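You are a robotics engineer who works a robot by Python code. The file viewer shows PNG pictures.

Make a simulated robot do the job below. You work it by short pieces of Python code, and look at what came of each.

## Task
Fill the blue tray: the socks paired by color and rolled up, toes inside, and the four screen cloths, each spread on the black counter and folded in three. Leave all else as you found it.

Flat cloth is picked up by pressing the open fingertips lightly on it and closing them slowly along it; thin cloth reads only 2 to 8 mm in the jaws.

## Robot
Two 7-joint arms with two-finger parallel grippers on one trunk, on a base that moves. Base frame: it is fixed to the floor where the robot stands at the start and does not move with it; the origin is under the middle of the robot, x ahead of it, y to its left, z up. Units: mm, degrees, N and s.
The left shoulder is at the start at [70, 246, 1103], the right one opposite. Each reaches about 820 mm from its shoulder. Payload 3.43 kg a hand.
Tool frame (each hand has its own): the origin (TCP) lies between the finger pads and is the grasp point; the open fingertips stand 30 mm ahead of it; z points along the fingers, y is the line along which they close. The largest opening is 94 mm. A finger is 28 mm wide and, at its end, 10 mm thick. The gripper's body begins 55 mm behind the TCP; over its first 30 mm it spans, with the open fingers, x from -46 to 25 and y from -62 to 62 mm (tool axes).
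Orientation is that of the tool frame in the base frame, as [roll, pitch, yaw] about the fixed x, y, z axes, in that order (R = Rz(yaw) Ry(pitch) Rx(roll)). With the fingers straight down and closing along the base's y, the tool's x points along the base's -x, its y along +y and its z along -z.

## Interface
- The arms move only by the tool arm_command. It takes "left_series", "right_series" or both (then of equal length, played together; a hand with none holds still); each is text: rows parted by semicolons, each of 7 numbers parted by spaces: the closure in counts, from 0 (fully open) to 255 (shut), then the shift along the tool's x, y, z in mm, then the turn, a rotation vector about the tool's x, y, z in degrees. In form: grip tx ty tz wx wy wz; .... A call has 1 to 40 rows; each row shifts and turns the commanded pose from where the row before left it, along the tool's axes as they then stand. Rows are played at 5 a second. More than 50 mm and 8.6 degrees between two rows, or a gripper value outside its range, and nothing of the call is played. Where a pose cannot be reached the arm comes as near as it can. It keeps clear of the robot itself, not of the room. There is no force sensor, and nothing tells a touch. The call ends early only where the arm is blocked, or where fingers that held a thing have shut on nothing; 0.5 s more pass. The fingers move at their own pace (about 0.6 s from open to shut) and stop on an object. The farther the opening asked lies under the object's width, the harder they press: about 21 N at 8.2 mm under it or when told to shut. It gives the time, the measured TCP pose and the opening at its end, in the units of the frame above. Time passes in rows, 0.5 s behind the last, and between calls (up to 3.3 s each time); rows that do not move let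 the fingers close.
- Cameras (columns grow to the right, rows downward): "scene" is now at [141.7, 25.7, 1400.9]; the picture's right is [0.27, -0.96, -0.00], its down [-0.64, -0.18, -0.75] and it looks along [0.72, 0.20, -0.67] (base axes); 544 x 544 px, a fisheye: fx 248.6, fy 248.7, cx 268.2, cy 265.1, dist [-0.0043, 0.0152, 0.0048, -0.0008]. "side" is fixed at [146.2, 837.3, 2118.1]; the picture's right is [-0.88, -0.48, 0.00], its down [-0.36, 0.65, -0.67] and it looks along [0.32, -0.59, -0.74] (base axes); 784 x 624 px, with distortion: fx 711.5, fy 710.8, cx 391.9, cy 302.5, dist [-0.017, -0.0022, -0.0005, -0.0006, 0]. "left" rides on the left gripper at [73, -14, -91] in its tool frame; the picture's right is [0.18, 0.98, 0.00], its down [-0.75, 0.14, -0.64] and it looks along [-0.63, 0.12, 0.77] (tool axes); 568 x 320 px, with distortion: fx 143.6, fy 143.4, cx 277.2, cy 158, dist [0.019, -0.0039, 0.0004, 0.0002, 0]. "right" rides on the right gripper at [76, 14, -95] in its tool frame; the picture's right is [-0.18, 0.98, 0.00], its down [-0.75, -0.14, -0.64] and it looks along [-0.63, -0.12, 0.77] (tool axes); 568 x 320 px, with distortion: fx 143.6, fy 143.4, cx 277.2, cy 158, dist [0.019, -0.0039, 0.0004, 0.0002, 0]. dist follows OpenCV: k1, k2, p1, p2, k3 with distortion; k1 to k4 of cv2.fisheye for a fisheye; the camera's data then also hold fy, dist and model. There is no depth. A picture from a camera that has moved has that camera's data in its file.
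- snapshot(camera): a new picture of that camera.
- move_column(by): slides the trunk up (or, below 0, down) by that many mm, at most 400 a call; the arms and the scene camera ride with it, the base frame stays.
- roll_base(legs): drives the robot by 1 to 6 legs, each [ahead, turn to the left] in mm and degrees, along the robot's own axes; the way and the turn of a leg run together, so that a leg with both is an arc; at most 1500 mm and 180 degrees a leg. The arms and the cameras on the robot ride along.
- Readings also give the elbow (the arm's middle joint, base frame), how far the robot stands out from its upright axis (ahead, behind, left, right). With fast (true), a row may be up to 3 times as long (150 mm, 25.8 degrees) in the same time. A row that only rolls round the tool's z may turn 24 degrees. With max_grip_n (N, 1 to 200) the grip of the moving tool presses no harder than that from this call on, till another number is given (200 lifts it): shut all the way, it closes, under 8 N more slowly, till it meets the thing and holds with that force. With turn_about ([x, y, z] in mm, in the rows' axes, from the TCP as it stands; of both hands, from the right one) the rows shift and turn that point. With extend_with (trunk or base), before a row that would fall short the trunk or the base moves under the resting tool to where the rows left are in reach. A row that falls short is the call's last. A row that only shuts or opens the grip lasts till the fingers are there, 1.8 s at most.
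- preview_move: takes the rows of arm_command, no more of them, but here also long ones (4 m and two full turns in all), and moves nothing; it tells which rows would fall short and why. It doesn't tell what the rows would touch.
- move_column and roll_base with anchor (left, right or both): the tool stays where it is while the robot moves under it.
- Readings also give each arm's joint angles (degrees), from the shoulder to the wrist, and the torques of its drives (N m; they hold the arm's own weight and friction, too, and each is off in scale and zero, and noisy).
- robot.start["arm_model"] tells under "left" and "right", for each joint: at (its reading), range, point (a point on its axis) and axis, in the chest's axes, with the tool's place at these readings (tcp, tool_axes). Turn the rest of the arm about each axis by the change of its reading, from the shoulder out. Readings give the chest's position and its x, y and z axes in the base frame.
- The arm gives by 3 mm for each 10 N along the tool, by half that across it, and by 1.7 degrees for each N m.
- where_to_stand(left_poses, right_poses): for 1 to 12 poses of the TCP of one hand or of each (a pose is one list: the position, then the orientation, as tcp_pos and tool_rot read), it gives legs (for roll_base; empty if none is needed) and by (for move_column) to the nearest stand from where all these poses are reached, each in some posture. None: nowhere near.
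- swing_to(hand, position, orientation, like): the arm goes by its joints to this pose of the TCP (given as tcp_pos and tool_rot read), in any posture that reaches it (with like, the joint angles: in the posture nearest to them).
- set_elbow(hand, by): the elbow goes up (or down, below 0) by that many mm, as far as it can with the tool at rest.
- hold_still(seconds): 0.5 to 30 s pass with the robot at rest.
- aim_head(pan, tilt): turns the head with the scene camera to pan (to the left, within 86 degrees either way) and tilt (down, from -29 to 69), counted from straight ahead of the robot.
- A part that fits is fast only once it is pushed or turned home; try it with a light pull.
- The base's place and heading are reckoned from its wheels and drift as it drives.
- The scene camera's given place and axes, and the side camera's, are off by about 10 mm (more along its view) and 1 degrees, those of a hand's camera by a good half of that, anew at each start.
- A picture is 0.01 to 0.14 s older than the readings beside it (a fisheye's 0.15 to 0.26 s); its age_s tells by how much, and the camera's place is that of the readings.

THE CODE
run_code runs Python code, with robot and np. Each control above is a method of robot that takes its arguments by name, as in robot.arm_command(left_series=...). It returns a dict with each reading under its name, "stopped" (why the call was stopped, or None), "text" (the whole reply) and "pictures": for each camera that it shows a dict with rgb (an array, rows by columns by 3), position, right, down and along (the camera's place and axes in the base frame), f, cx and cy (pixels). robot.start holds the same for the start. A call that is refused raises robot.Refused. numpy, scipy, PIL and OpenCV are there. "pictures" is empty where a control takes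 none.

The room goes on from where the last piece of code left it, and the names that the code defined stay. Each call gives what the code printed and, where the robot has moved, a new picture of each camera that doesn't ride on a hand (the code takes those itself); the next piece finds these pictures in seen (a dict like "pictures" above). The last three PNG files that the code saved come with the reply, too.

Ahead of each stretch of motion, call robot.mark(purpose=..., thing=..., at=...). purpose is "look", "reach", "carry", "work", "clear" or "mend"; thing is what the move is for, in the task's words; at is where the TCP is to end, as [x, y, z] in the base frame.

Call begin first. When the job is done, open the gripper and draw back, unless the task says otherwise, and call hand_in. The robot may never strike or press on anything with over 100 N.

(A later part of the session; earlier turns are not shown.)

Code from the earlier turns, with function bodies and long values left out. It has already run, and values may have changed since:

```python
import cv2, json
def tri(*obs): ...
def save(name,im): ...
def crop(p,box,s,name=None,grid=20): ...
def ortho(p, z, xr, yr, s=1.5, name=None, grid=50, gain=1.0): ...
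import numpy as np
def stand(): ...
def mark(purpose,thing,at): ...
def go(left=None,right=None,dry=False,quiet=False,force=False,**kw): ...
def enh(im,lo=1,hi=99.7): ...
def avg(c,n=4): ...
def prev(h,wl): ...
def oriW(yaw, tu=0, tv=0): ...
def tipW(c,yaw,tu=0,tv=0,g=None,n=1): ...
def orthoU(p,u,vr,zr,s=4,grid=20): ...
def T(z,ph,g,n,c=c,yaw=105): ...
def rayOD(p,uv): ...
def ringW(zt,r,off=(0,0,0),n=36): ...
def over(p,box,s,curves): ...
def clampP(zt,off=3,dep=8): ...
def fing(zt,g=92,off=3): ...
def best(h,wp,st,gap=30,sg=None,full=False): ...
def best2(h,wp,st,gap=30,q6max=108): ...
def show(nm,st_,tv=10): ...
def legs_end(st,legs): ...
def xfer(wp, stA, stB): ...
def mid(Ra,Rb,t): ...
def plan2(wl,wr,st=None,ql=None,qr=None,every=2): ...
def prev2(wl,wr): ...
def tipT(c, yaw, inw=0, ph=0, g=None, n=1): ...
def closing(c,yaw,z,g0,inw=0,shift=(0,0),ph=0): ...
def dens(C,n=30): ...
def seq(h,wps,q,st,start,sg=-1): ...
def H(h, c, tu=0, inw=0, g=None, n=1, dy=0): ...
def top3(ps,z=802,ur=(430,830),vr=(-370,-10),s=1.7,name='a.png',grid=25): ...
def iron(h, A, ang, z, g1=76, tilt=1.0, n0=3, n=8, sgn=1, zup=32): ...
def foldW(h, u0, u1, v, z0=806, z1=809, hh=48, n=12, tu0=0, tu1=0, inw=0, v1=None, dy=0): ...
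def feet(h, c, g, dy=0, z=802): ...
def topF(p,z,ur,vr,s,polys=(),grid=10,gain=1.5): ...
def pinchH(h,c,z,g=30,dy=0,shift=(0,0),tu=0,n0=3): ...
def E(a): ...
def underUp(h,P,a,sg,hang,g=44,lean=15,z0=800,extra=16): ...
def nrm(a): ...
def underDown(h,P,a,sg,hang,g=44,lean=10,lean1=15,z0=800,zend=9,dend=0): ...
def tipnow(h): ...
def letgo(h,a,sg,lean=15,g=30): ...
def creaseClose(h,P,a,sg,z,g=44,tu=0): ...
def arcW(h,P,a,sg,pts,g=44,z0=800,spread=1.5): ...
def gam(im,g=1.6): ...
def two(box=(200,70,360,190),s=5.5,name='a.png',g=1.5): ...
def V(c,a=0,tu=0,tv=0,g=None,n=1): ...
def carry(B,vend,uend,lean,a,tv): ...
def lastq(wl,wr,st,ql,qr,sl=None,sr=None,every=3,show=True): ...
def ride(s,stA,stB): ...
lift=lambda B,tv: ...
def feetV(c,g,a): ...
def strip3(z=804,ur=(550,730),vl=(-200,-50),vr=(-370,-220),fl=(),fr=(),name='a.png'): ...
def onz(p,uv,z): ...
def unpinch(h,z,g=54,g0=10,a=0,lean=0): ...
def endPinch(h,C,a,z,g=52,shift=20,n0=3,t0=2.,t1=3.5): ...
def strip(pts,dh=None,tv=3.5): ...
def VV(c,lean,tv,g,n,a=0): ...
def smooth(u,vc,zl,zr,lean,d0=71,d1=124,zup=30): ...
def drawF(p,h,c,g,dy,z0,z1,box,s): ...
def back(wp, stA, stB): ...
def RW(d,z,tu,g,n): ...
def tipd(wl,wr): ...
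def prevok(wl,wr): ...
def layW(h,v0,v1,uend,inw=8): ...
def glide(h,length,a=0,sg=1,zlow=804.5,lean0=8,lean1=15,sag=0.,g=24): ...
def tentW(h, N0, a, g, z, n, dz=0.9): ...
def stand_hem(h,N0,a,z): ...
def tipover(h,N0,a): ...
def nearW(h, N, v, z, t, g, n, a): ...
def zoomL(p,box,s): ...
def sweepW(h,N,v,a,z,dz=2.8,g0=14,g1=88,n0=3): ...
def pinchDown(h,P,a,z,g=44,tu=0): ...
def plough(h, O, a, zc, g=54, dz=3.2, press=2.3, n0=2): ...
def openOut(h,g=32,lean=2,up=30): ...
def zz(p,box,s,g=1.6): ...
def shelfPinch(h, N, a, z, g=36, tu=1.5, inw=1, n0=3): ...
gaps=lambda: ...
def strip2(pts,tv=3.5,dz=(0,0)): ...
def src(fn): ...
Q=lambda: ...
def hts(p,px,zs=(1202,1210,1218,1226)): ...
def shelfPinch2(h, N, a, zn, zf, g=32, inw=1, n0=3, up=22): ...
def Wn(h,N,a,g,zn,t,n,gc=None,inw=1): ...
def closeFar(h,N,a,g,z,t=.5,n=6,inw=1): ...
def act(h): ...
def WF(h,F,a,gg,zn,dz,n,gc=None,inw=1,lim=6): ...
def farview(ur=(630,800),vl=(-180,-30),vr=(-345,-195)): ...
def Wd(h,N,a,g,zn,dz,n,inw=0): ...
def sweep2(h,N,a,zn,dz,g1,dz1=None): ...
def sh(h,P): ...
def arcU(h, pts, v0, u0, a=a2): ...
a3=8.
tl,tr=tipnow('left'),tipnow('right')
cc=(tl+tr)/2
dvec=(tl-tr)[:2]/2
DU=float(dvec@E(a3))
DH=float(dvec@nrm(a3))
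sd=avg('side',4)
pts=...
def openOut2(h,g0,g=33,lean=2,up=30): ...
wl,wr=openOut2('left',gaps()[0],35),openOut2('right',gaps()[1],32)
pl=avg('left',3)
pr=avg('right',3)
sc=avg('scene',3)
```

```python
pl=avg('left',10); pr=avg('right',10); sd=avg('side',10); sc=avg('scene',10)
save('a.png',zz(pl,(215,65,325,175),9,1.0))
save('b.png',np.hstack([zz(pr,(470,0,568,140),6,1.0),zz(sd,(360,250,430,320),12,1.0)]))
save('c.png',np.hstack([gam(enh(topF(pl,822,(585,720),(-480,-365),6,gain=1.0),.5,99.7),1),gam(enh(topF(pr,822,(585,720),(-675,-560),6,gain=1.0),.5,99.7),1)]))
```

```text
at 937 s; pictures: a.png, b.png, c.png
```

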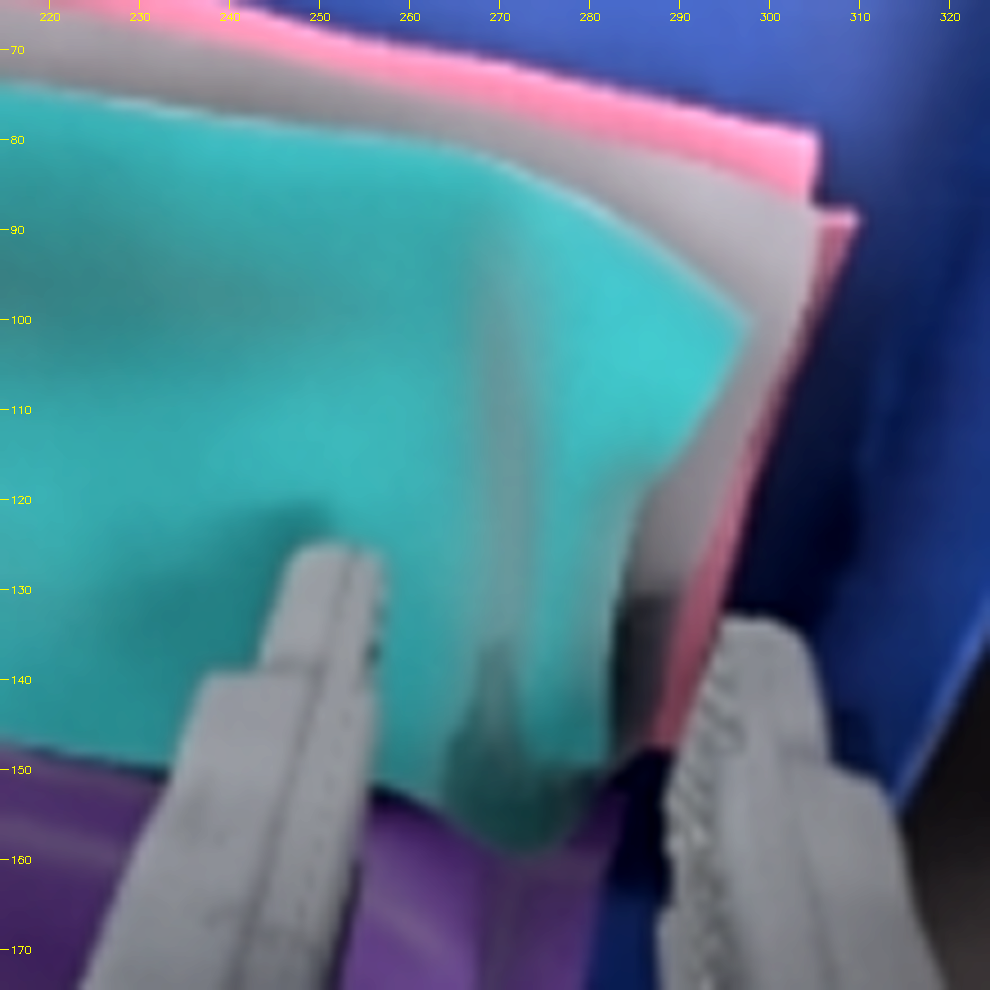

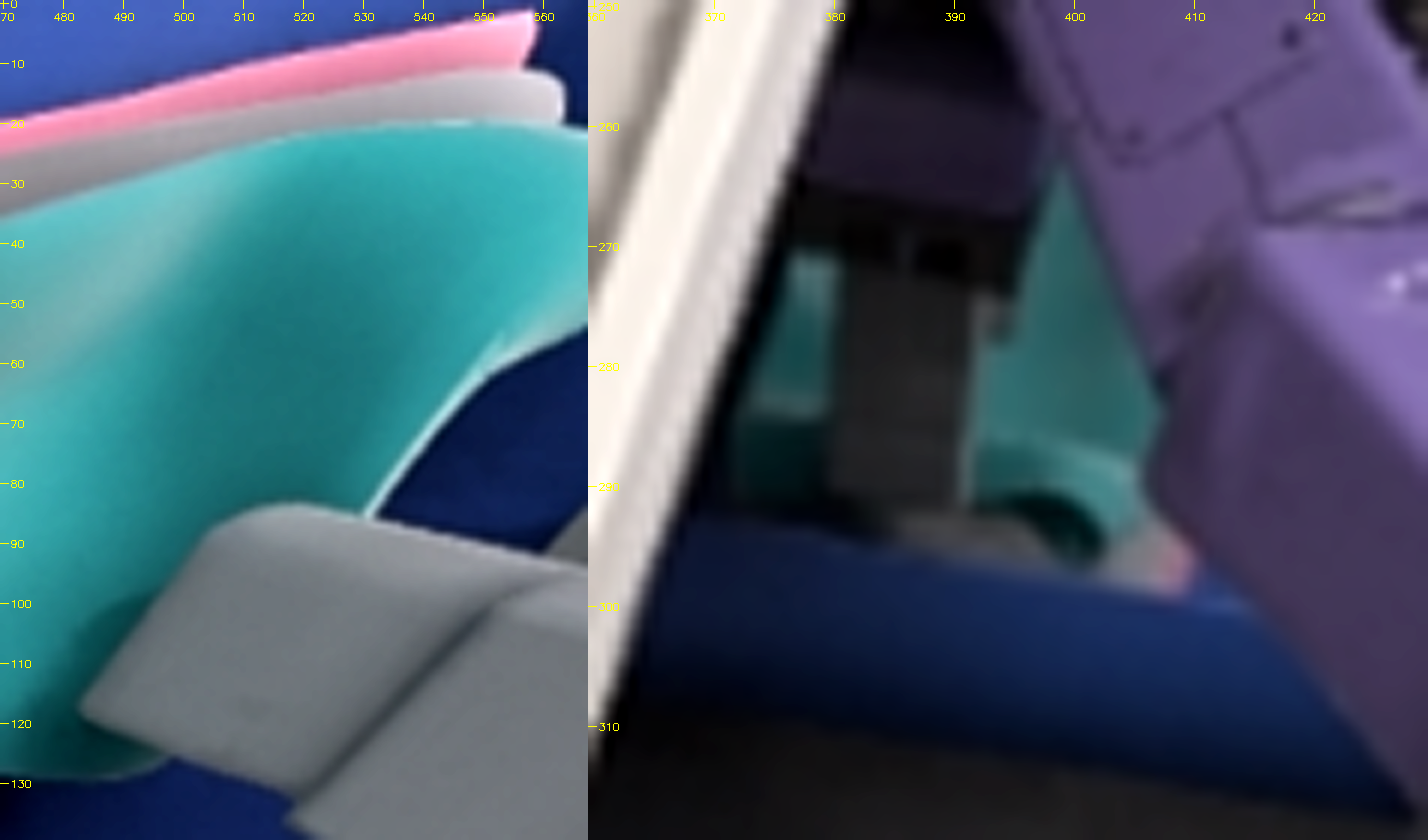

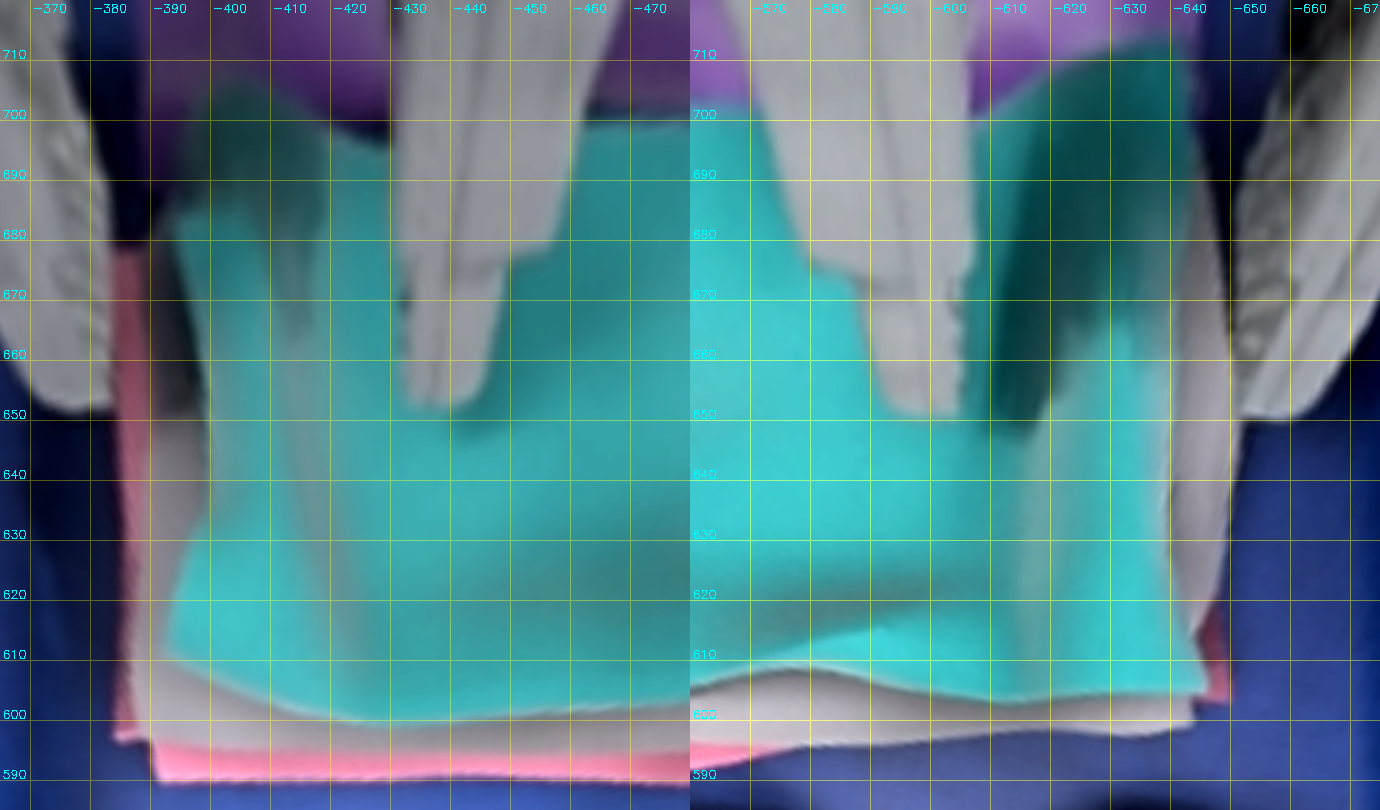

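```python
def onv(p,uv,v):
    o,d=rayOD(p,uv); return (o+d*(v-o[1])/d[1]).round(1)
save('a.png',np.hstack([zz(pl,(0,10,140,150),6,1.0),zz(pr,(428,0,568,140),6,1.0)]))
for px in [(540,73),(550,61),(565,54)]: print('R sees left end',[onv(pr,px,v) for v in(-398,-406)])
print('near-left corner', tri((pl,(298,100)),(sc,(323,291))))
print('near-right corner', tri((pr,(251,87)),(pl,(0,30))), tri((pr,(251,87)),(sc,(407,292))))
for px in [(20,55),(35,75),(48,88)]: print('L sees right end',[onv(pl,px,v) for v in(-630,-638)])
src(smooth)
```

```text
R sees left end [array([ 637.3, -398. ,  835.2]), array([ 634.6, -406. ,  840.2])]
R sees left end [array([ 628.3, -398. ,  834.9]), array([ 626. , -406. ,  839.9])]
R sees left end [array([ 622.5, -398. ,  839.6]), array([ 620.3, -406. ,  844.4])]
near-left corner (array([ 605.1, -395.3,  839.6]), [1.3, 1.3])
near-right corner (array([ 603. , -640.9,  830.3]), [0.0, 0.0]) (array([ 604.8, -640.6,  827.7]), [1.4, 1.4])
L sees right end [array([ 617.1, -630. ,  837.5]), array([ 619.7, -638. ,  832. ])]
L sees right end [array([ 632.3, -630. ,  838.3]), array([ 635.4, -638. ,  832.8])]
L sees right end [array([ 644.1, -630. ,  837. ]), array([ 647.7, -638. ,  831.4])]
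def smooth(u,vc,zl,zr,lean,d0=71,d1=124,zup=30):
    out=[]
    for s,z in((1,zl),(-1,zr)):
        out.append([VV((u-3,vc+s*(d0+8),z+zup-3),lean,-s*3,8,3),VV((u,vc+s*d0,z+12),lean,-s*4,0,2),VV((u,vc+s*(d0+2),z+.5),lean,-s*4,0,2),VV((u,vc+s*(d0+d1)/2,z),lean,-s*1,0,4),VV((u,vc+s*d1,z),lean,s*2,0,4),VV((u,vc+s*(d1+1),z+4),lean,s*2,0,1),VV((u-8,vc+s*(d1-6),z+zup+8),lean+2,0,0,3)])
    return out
at 937 s; pictures: a.png
```

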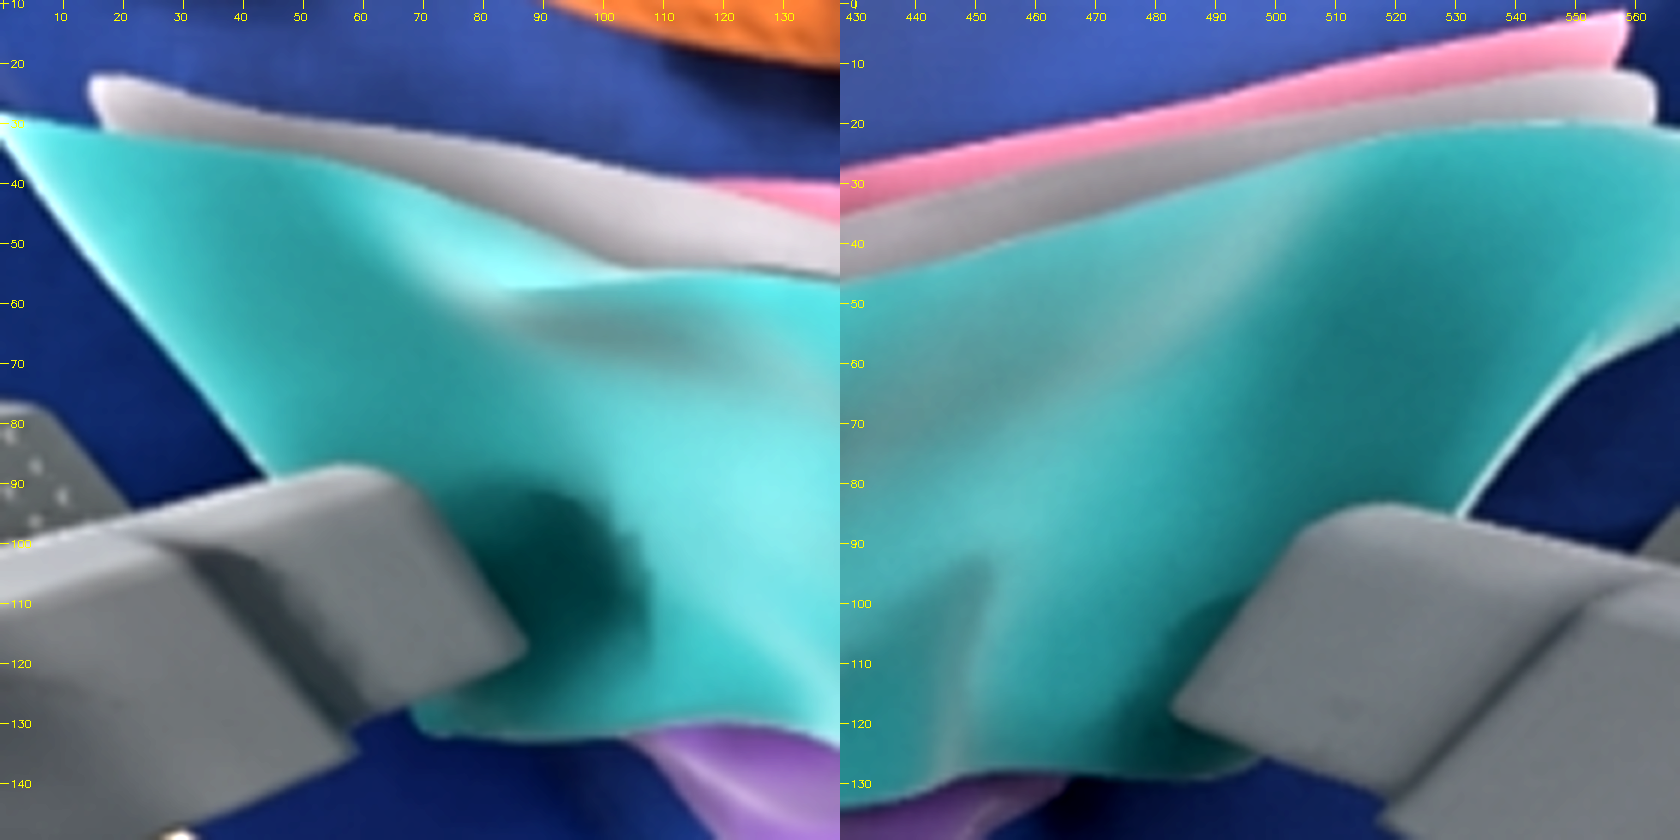

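```python
def stroke(vc,s,z):
    return [VV((646,vc+s*92,840),3,-s*3,6,3),VV((647,vc+s*98,z+3),2,-s*3,0,3),VV((647,vc+s*112,z),2,-s*1,0,3),VV((647,vc+s*125,z),2,s*1.5,0,3),VV((646,vc+s*125,z+5),2,s*1.5,0,1),VV((638,vc+s*114,868),7,0,14,3)]
wl,wr=stroke(-518,1,817.0),stroke(-518,-1,816.8)
_=lastq(wl,wr,stand(),*Q(),every=2)
print(go(left=wl,right=wr,dry=True)); ok=prevok(wl,wr)
```

```text
0 [ 645. -416.  880.] (array([ 100,  -19,   77,   44,  -43, -100,   92]), ('trayL', 28)) | [ 644. -620.  880.] (array([147,  32,   7,  96, -21, -61,  27]), ('trayR', 33)) 95
2 [ 644. -424.  870.] (array([ 97, -19,  80,  43, -47, -99,  91]), ('trayL', 44)) | [ 644. -612.  870.] (array([145,  32,   7,  95, -19, -61,  26]), ('trayR', 48)) 87
4 [ 646. -421.  855.] (array([ 94, -19,  81,  42, -50, -99,  91]), ('trayL', 40)) | [ 646. -615.  855.] (array([143,  33,   7,  94, -19, -59,  25]), ('trayR', 44)) 94
6 [ 646. -415.  848.] (array([  93,  -18,   82,   43,  -51, -100,   92]), ('trayL', 33)) | [ 646. -621.  848.] (array([142,  33,   7,  94, -20, -59,  25]), ('trayR', 37)) 105
8 [ 646. -405.  847.] (array([  93,  -16,   82,   45,  -52, -102,   93]), ('trayL', 24)) | [ 646. -631.  847.] (array([142,  32,   6,  93, -21, -59,  24]), ('trayR', 28)) 116
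10 [ 646. -396.  847.] (array([  93,  -15,   83,   47,  -52, -104,   94]), ('trayL', 14)) | [ 646. -640.  847.] (array([142,  32,   5,  93, -22, -59,  24]), ('trayR', 18)) 124
12 [ 645. -394.  852.] (array([  93,  -15,   83,   47,  -52, -105,   95]), ('trayL', 12)) | [ 645. -642.  852.] (array([143,  31,   5,  93, -22, -59,  24]), ('trayR', 16)) 122
14 [ 637. -401.  885.] (array([  97,  -13,   85,   53,  -52, -105,   99]), ('trayL', 21)) | [ 637. -635.  885.] (array([150,  32,   3,  98, -23, -59,  26]), ('trayR', 25)) 115
15 [ 634. -404.  898.] (array([  99,  -13,   85,   55,  -53, -105,  101]), ('trayL', 24)) | [ 634. -632.  898.] (array([153,  32,   2, 100, -22, -58,  25]), ('trayR', 28)) 112
left step [20.2  1.7] added 0 left rows 16 bad [] clear (('trayL', 12), 11) margin 4.0 J2 maxdq 3.0 qend [  99.  -13.   85.   55.  -53. -105.  101.] elb [ 456. -106. 1085.]
right step [20.3  1.7] added 0 right rows 16 bad [] clear (('trayR', 16), 11) margin 17.0 J1 maxdq 4.0 qend [153.  32.   2. 100. -22. -58.  25.] elb [ 321. -659. 1253.]
True
every row is in reach
at 937 s; pictures: scene, side
```

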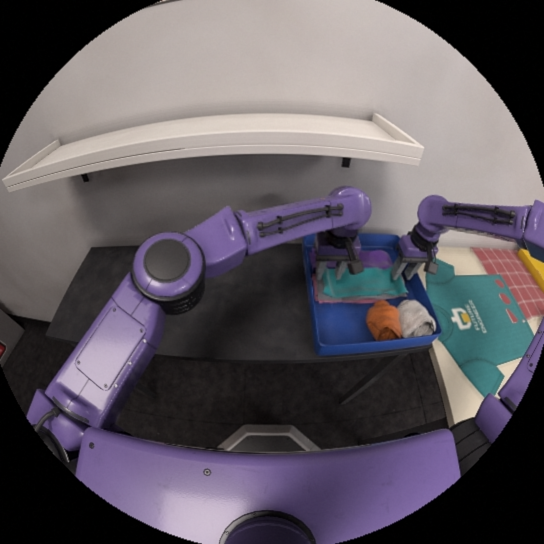

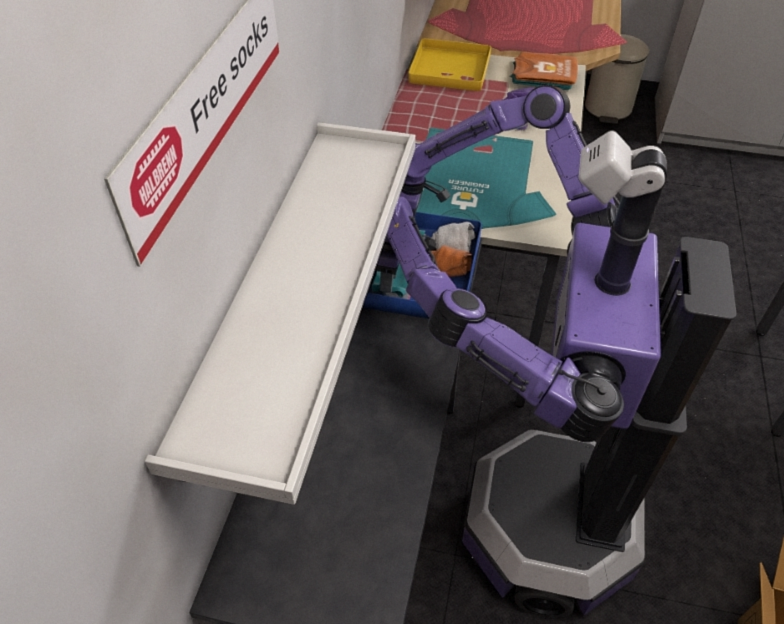

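```python
def stroke(vc,s,z):
    return [VV((646,vc+s*92,847),3,-s*3,4,3),VV((647,vc+s*96,z+3),2,-s*3,0,3),VV((647,vc+s*111,z),2,-s*1,0,3),VV((647,vc+s*124,z),2,s*1.5,0,3),VV((646,vc+s*124,z+5),2,s*1.5,0,1),VV((638,vc+s*114,868),7,0,14,3)]
wl,wr=stroke(-518,1,817.0),stroke(-518,-1,816.8)
assert go(left=wl,right=wr,dry=True) and prevok(wl,wr)
mark('work','teal screen cloth (smooth its ends flat)',(646,-518,847))
go(left=wl,right=wr,force=True)
pl=avg('left',6); pr=avg('right',6); sc=avg('scene',6)
save('a.png',np.hstack([cv2.resize(gam(p['rgb'],1.1),None,fx=1.65,fy=1.65,interpolation=cv2.INTER_CUBIC) for p in(pl,pr)]))
save('b.png',zz(sc,(290,220,450,370),7,1.1))
save('c.png',np.hstack([gam(enh(topF(pl,822,(585,720),(-480,-365),6,gain=1.0),.5,99.7),1),gam(enh(topF(pr,822,(585,720),(-675,-560),6,gain=1.0),.5,99.7),1)]))
```

```text
left step [20.1  1.7] added 0 left rows 16 bad [] clear (('trayL', 13), 11) margin 4.0 J2 maxdq 3.0 qend [  99.  -13.   85.   55.  -53. -105.  101.] elb [ 456. -106. 1085.]
right step [20.2  1.7] added 0 right rows 16 bad [] clear (('trayR', 17), 11) margin 17.0 J1 maxdq 4.0 qend [153.  35.   5. 100. -26. -60.  28.] elb [ 318. -672. 1245.]
every row is in reach
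t 941.2 stand [ 1.1340e+02 -2.6120e+02  1.0000e-01  1.0442e+03]
left [ 633.2 -403.8  897.7] ypr [ 0.2  7.  -0. ] gap 14.0 dcmd [-1.1  0.2 -0.1] q [106. -14.  74.  56. -43. -96.  96.] ('trayL', 24, array([ 449., -111., 1113.]))
right [ 634.  -631.9  897.6] ypr [-0.1  7.1  0.2] gap 14.0 dcmd [-0.3  0.1 -0.2] q [154.  34.   3. 100. -24. -59.  27.] ('trayR', 28, array([ 318., -666., 1248.]))
at 941 s; pictures: scene, side, a.png, b.png, c.png
```

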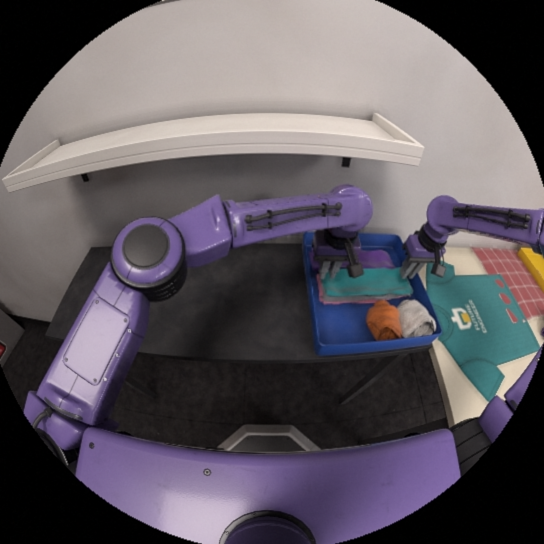

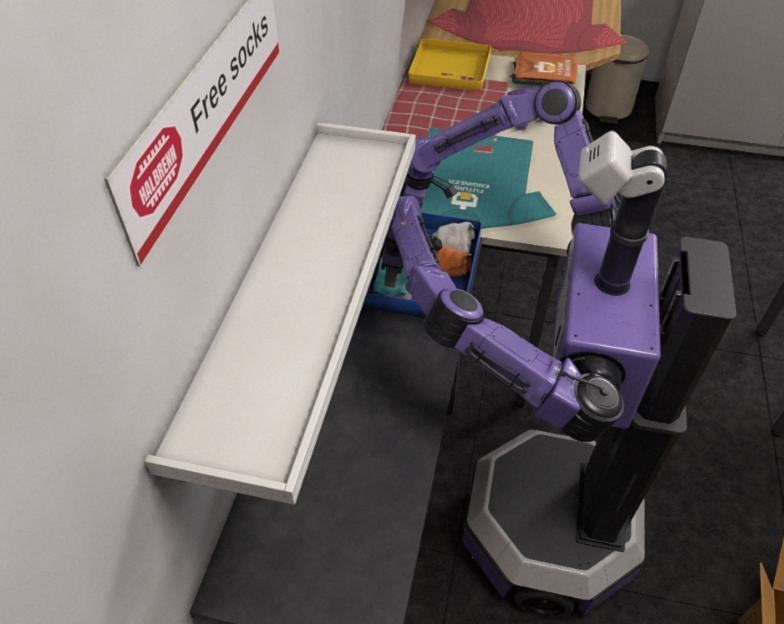

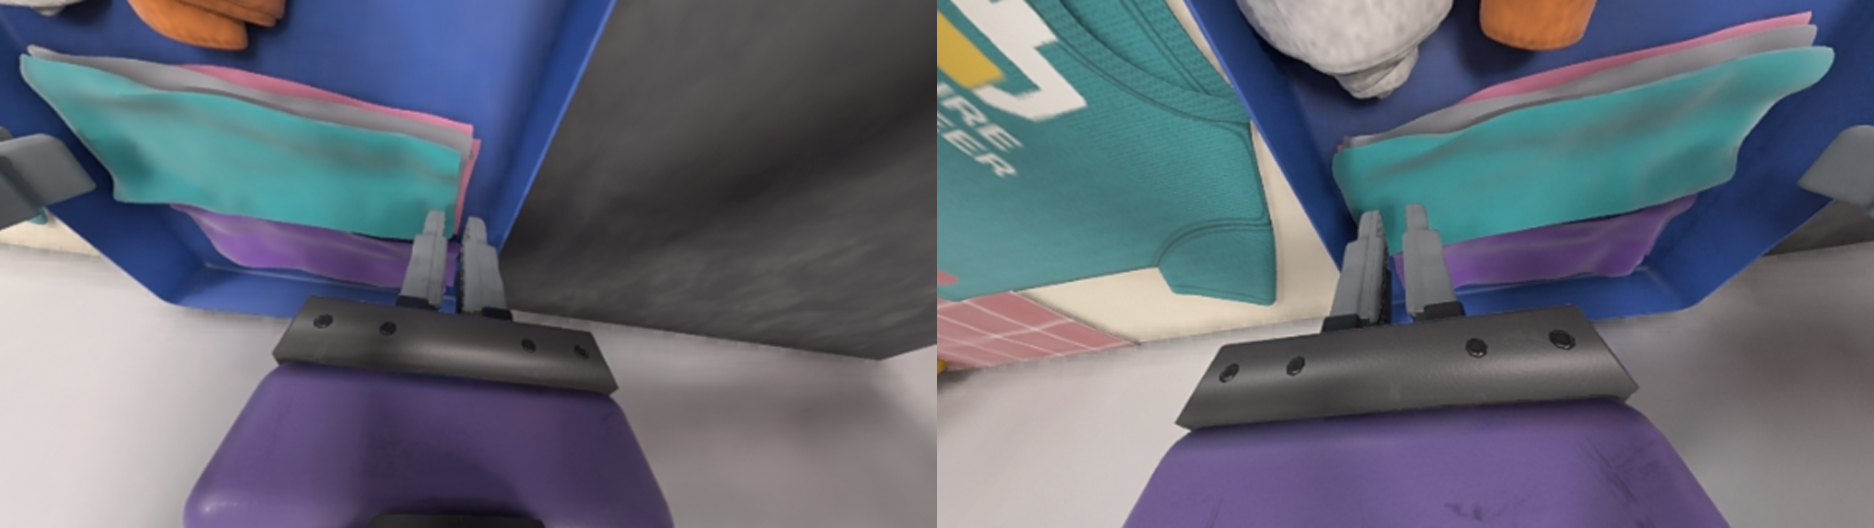

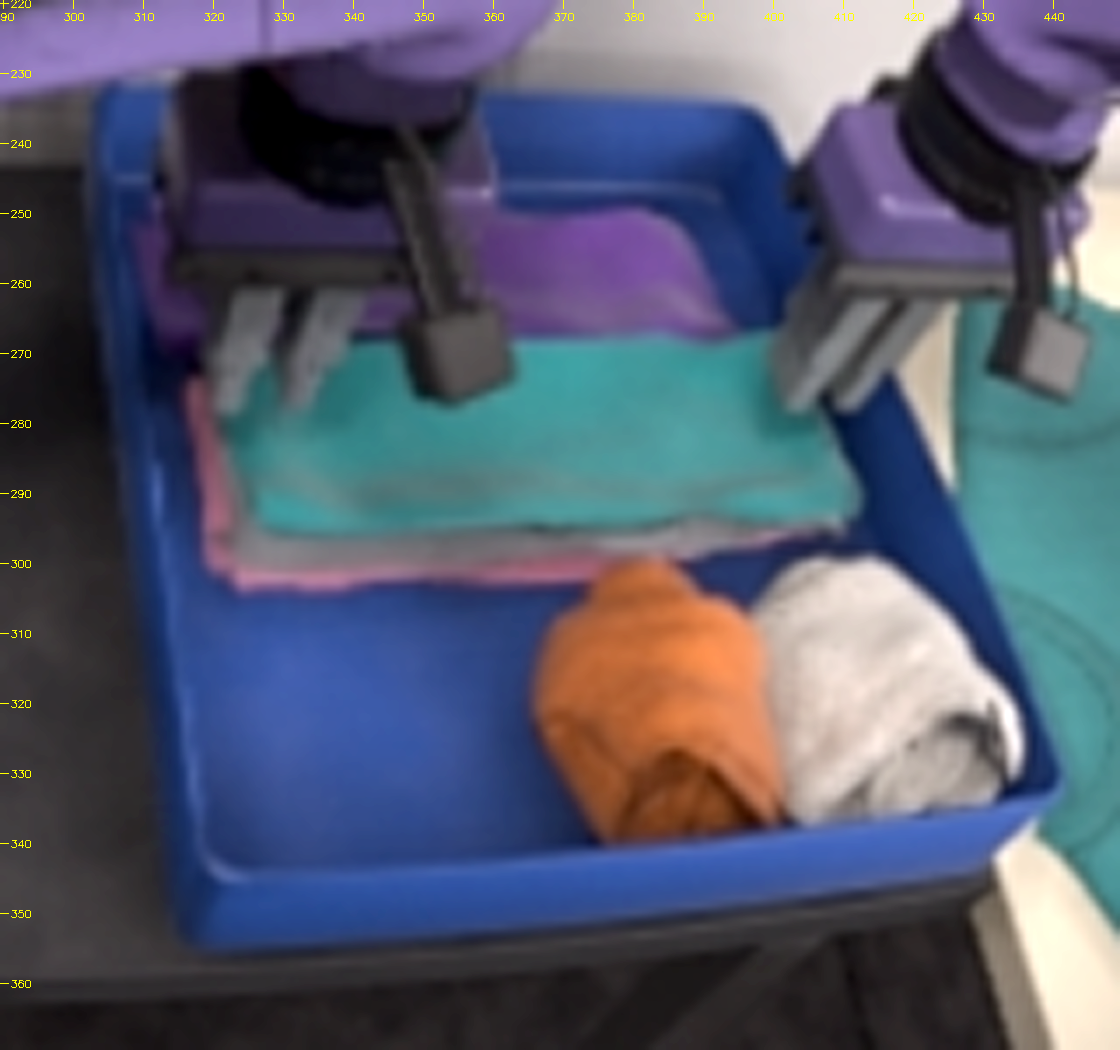

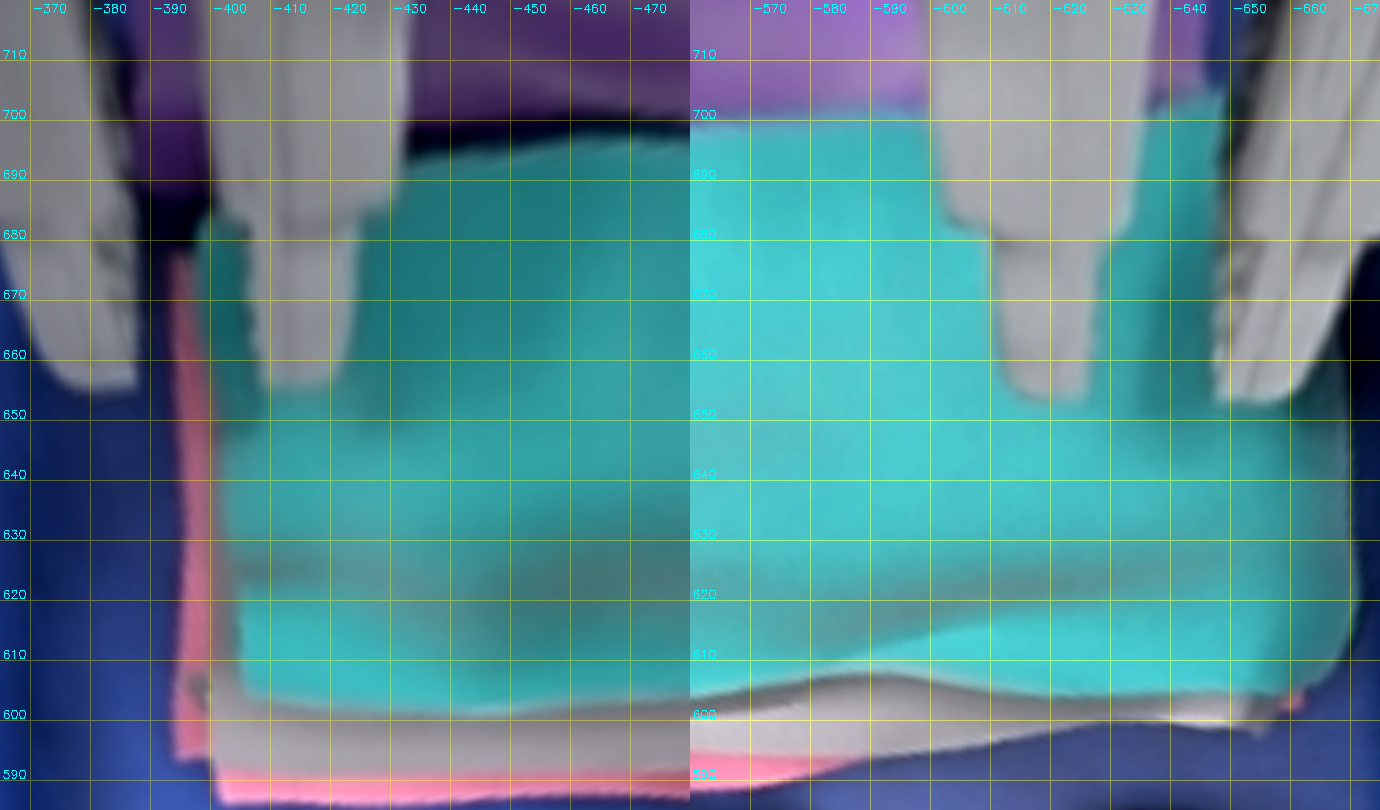

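```python
wl=[V((622,-396,884),0,9,0,30,2),V((570,-330,905),0,10,0,60,4),V((490,-190,945),0,6,0,90,6),V((455,-110,965),0,4,0,94,4)]
wr=[V((624,-620,884),0,9,0,30,2),V((575,-560,912),0,10,0,60,4),V((495,-430,950),0,6,0,90,6),V((455,-350,965),0,4,0,94,4)]
_=lastq(wl,wr,stand(),*Q(),every=3)
g_=go(left=wl,right=wr,dry=True); ok=prevok(wl,wr)
```

```text
0 [ 627. -401.  905.] (array([107, -12,  75,  60, -44, -97,  98]), ('trayL', 23)) | [ 628. -627.  905.] (array([156,  34,   3, 103, -25, -58,  28]), ('trayR', 32)) 110
3 [ 593. -370.  924.] (array([114,  -2,  75,  78, -45, -94, 105]), ('rimF', 26)) | [ 596. -595.  928.] (array([165,  31,   2, 113, -26, -56,  33]), ('rimF', 58)) 109
6 [ 551. -309.  941.] (array([120,  11,  75,  98, -44, -92, 109]), ('rimF', 45)) | [ 557. -541.  948.] (array([169,  43,  14, 122, -36, -69,  56]), ('rimF', 41)) 116
9 [ 510. -237.  962.] (array([125,  26,  76, 114, -40, -95, 111]), ('rimF', 69)) | [ 516. -474.  969.] (array([161,  50,  36, 128, -36, -85,  78]), ('rimF', 61)) 122
12 [ 476. -167.  981.] (array([ 130,   41,   75,  126,  -33, -100,  110]), ('rimF', 93)) | [ 480. -407.  985.] (array([158,  42,  46, 129, -27, -84,  87]), ('rimF', 89)) 119
15 [ 453. -110.  995.] (array([ 133,   55,   76,  133,  -27, -108,  109]), ('rimF', 111)) | [ 453. -350.  995.] (array([157,  32,  55, 128, -20, -82,  92]), ('trayN', 109)) 116
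left step [29.1  1. ] added 0 left rows 16 bad [] clear (('trayL', 23), 0) margin 11.0 J2 maxdq 7.0 qend [ 133.   55.   76.  133.  -27. -108.  109.] elb [ 326.  206. 1169.]
right step [27.4  1. ] added 0 right rows 16 bad [] clear (('trayR', 32), 0) margin 1.0 J1 maxdq 12.0 qend [157.  32.  55. 128. -20. -82.  92.] elb [ 300. -641. 1275.]
every row is in reach
at 941 s; pictures: scene, side
```

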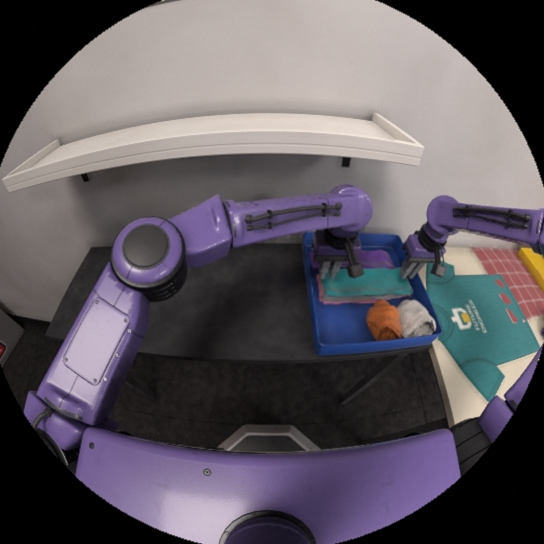

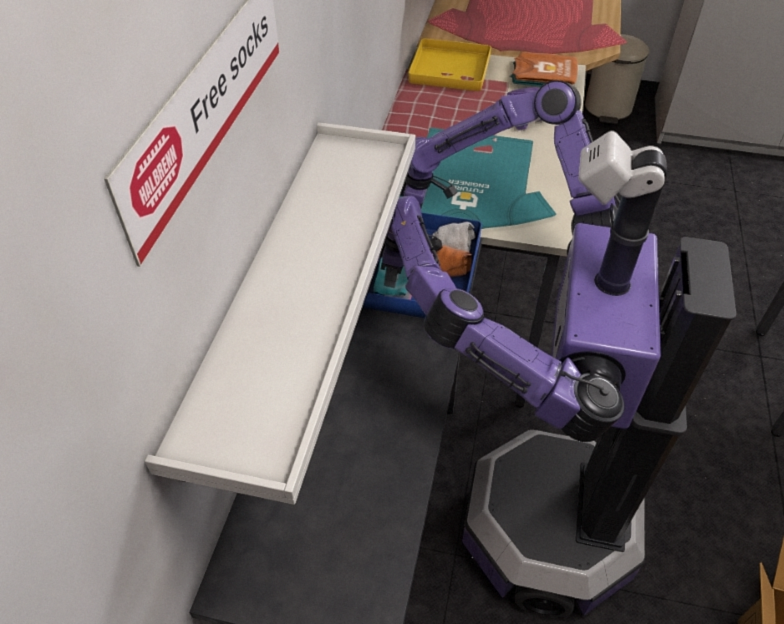

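```python
wl=[V((626,-392,884),0,9,0,30,2),V((590,-322,896),0,12,0,60,4),V((525,-180,925),0,9,0,90,6),V((470,-50,950),0,5,0,94,6)]
wr=[V((630,-616,884),0,9,0,30,2),V((600,-552,896),0,13,0,60,4),V((535,-420,925),0,9,0,90,6),V((470,-290,950),0,5,0,94,6)]
_=lastq(wl,wr,stand(),*Q(),every=3)
assert go(left=wl,right=wr,dry=True) and prevok(wl,wr)
mark('clear','blue tray',(467,-170,980))
go(left=wl,right=wr)
sc=avg('scene',10); sd=avg('side',10)
save('a.png',zz(sc,(290,220,450,370),7,1.0))
save('b.png',np.hstack([zz(sd,(355,195,495,330),6,1.0),cv2.resize(zz(sd,(380,20,620,200),4.5,1.0),(1080,810))])[:,:1900])
save('c.png',gam(ortho(sc,815,(440,840),(-720,-330),s=2.6,grid=25),.9))
```

```text
0 [ 629. -399.  906.] (array([107, -12,  75,  60, -44, -96,  98]), ('trayL', 22)) | [ 631. -626.  906.] (array([156,  33,   3, 102, -24, -58,  28]), ('trayR', 34)) 110
3 [ 604. -363.  920.] (array([113,  -2,  74,  78, -46, -92, 103]), ('rimF', 26)) | [ 611. -588.  920.] (array([162,  31,   4, 111, -27, -53,  33]), ('rimF', 55)) 109
6 [ 574. -301.  929.] (array([118,  12,  74,  97, -48, -90, 107]), ('rimF', 40)) | [ 584. -533.  929.] (array([166,  29,   9, 120, -31, -52,  45]), ('rimF', 38)) 116
9 [ 541. -228.  945.] (array([123,  27,  73, 112, -46, -92, 108]), ('rimF', 54)) | [ 552. -465.  945.] (array([165,  29,  22, 124, -31, -59,  60]), ('rimF', 46)) 122
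12 [ 510. -156.  959.] (array([128,  42,  71, 124, -42, -96, 105]), ('rimF', 73)) | [ 519. -396.  959.] (array([159,  30,  38, 125, -30, -68,  77]), ('rimF', 64)) 120
15 [480. -81. 974.] (array([ 134,   59,   69,  133,  -35, -105,  102]), ('rimF', 93)) | [ 483. -322.  974.] (array([158,  20,  49, 122, -21, -70,  85]), ('trayL', 87)) 118
17 [467. -50. 980.] (array([ 138,   67,   66,  135,  -31, -110,  100]), ('rimF', 101)) | [ 467. -290.  980.] (array([157,  16,  54, 120, -17, -71,  88]), ('trayL', 93)) 116
left step [28.4  1. ] added 0 left rows 18 bad [] clear (('trayL', 22), 0) margin 9.0 J4 maxdq 7.0 qend [ 138.   67.   66.  135.  -31. -110.  100.] elb [ 285.  240. 1141.]
right step [29.  1.] added 0 right rows 18 bad [] clear (('trayR', 34), 0) margin 4.0 J1 maxdq 7.0 qend [157.  16.  54. 120. -17. -71.  88.] elb [ 310. -565. 1300.]
every row is in reach
t 945.4 stand [ 1.1350e+02 -2.6120e+02  1.0000e-01  1.0447e+03]
left [466.1 -49.5 979.5] ypr [-0.2  5.  -0.2] gap 92.9 dcmd [-1.3  0.5 -0.4] q [ 135.   68.   70.  135.  -31. -112.  101.] ('rimF', 102, array([ 286.,  243., 1133.]))
right [ 467.7 -289.6  979.6] ypr [-0.3  5.2 -0.1] gap 92.9 dcmd [ 0.3  0.4 -0.3] q [157.  16.  54. 120. -17. -71.  88.] ('trayL', 94, array([ 309., -564., 1301.]))
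at 945 s; pictures: scene, side, a.png, b.png, c.png
```

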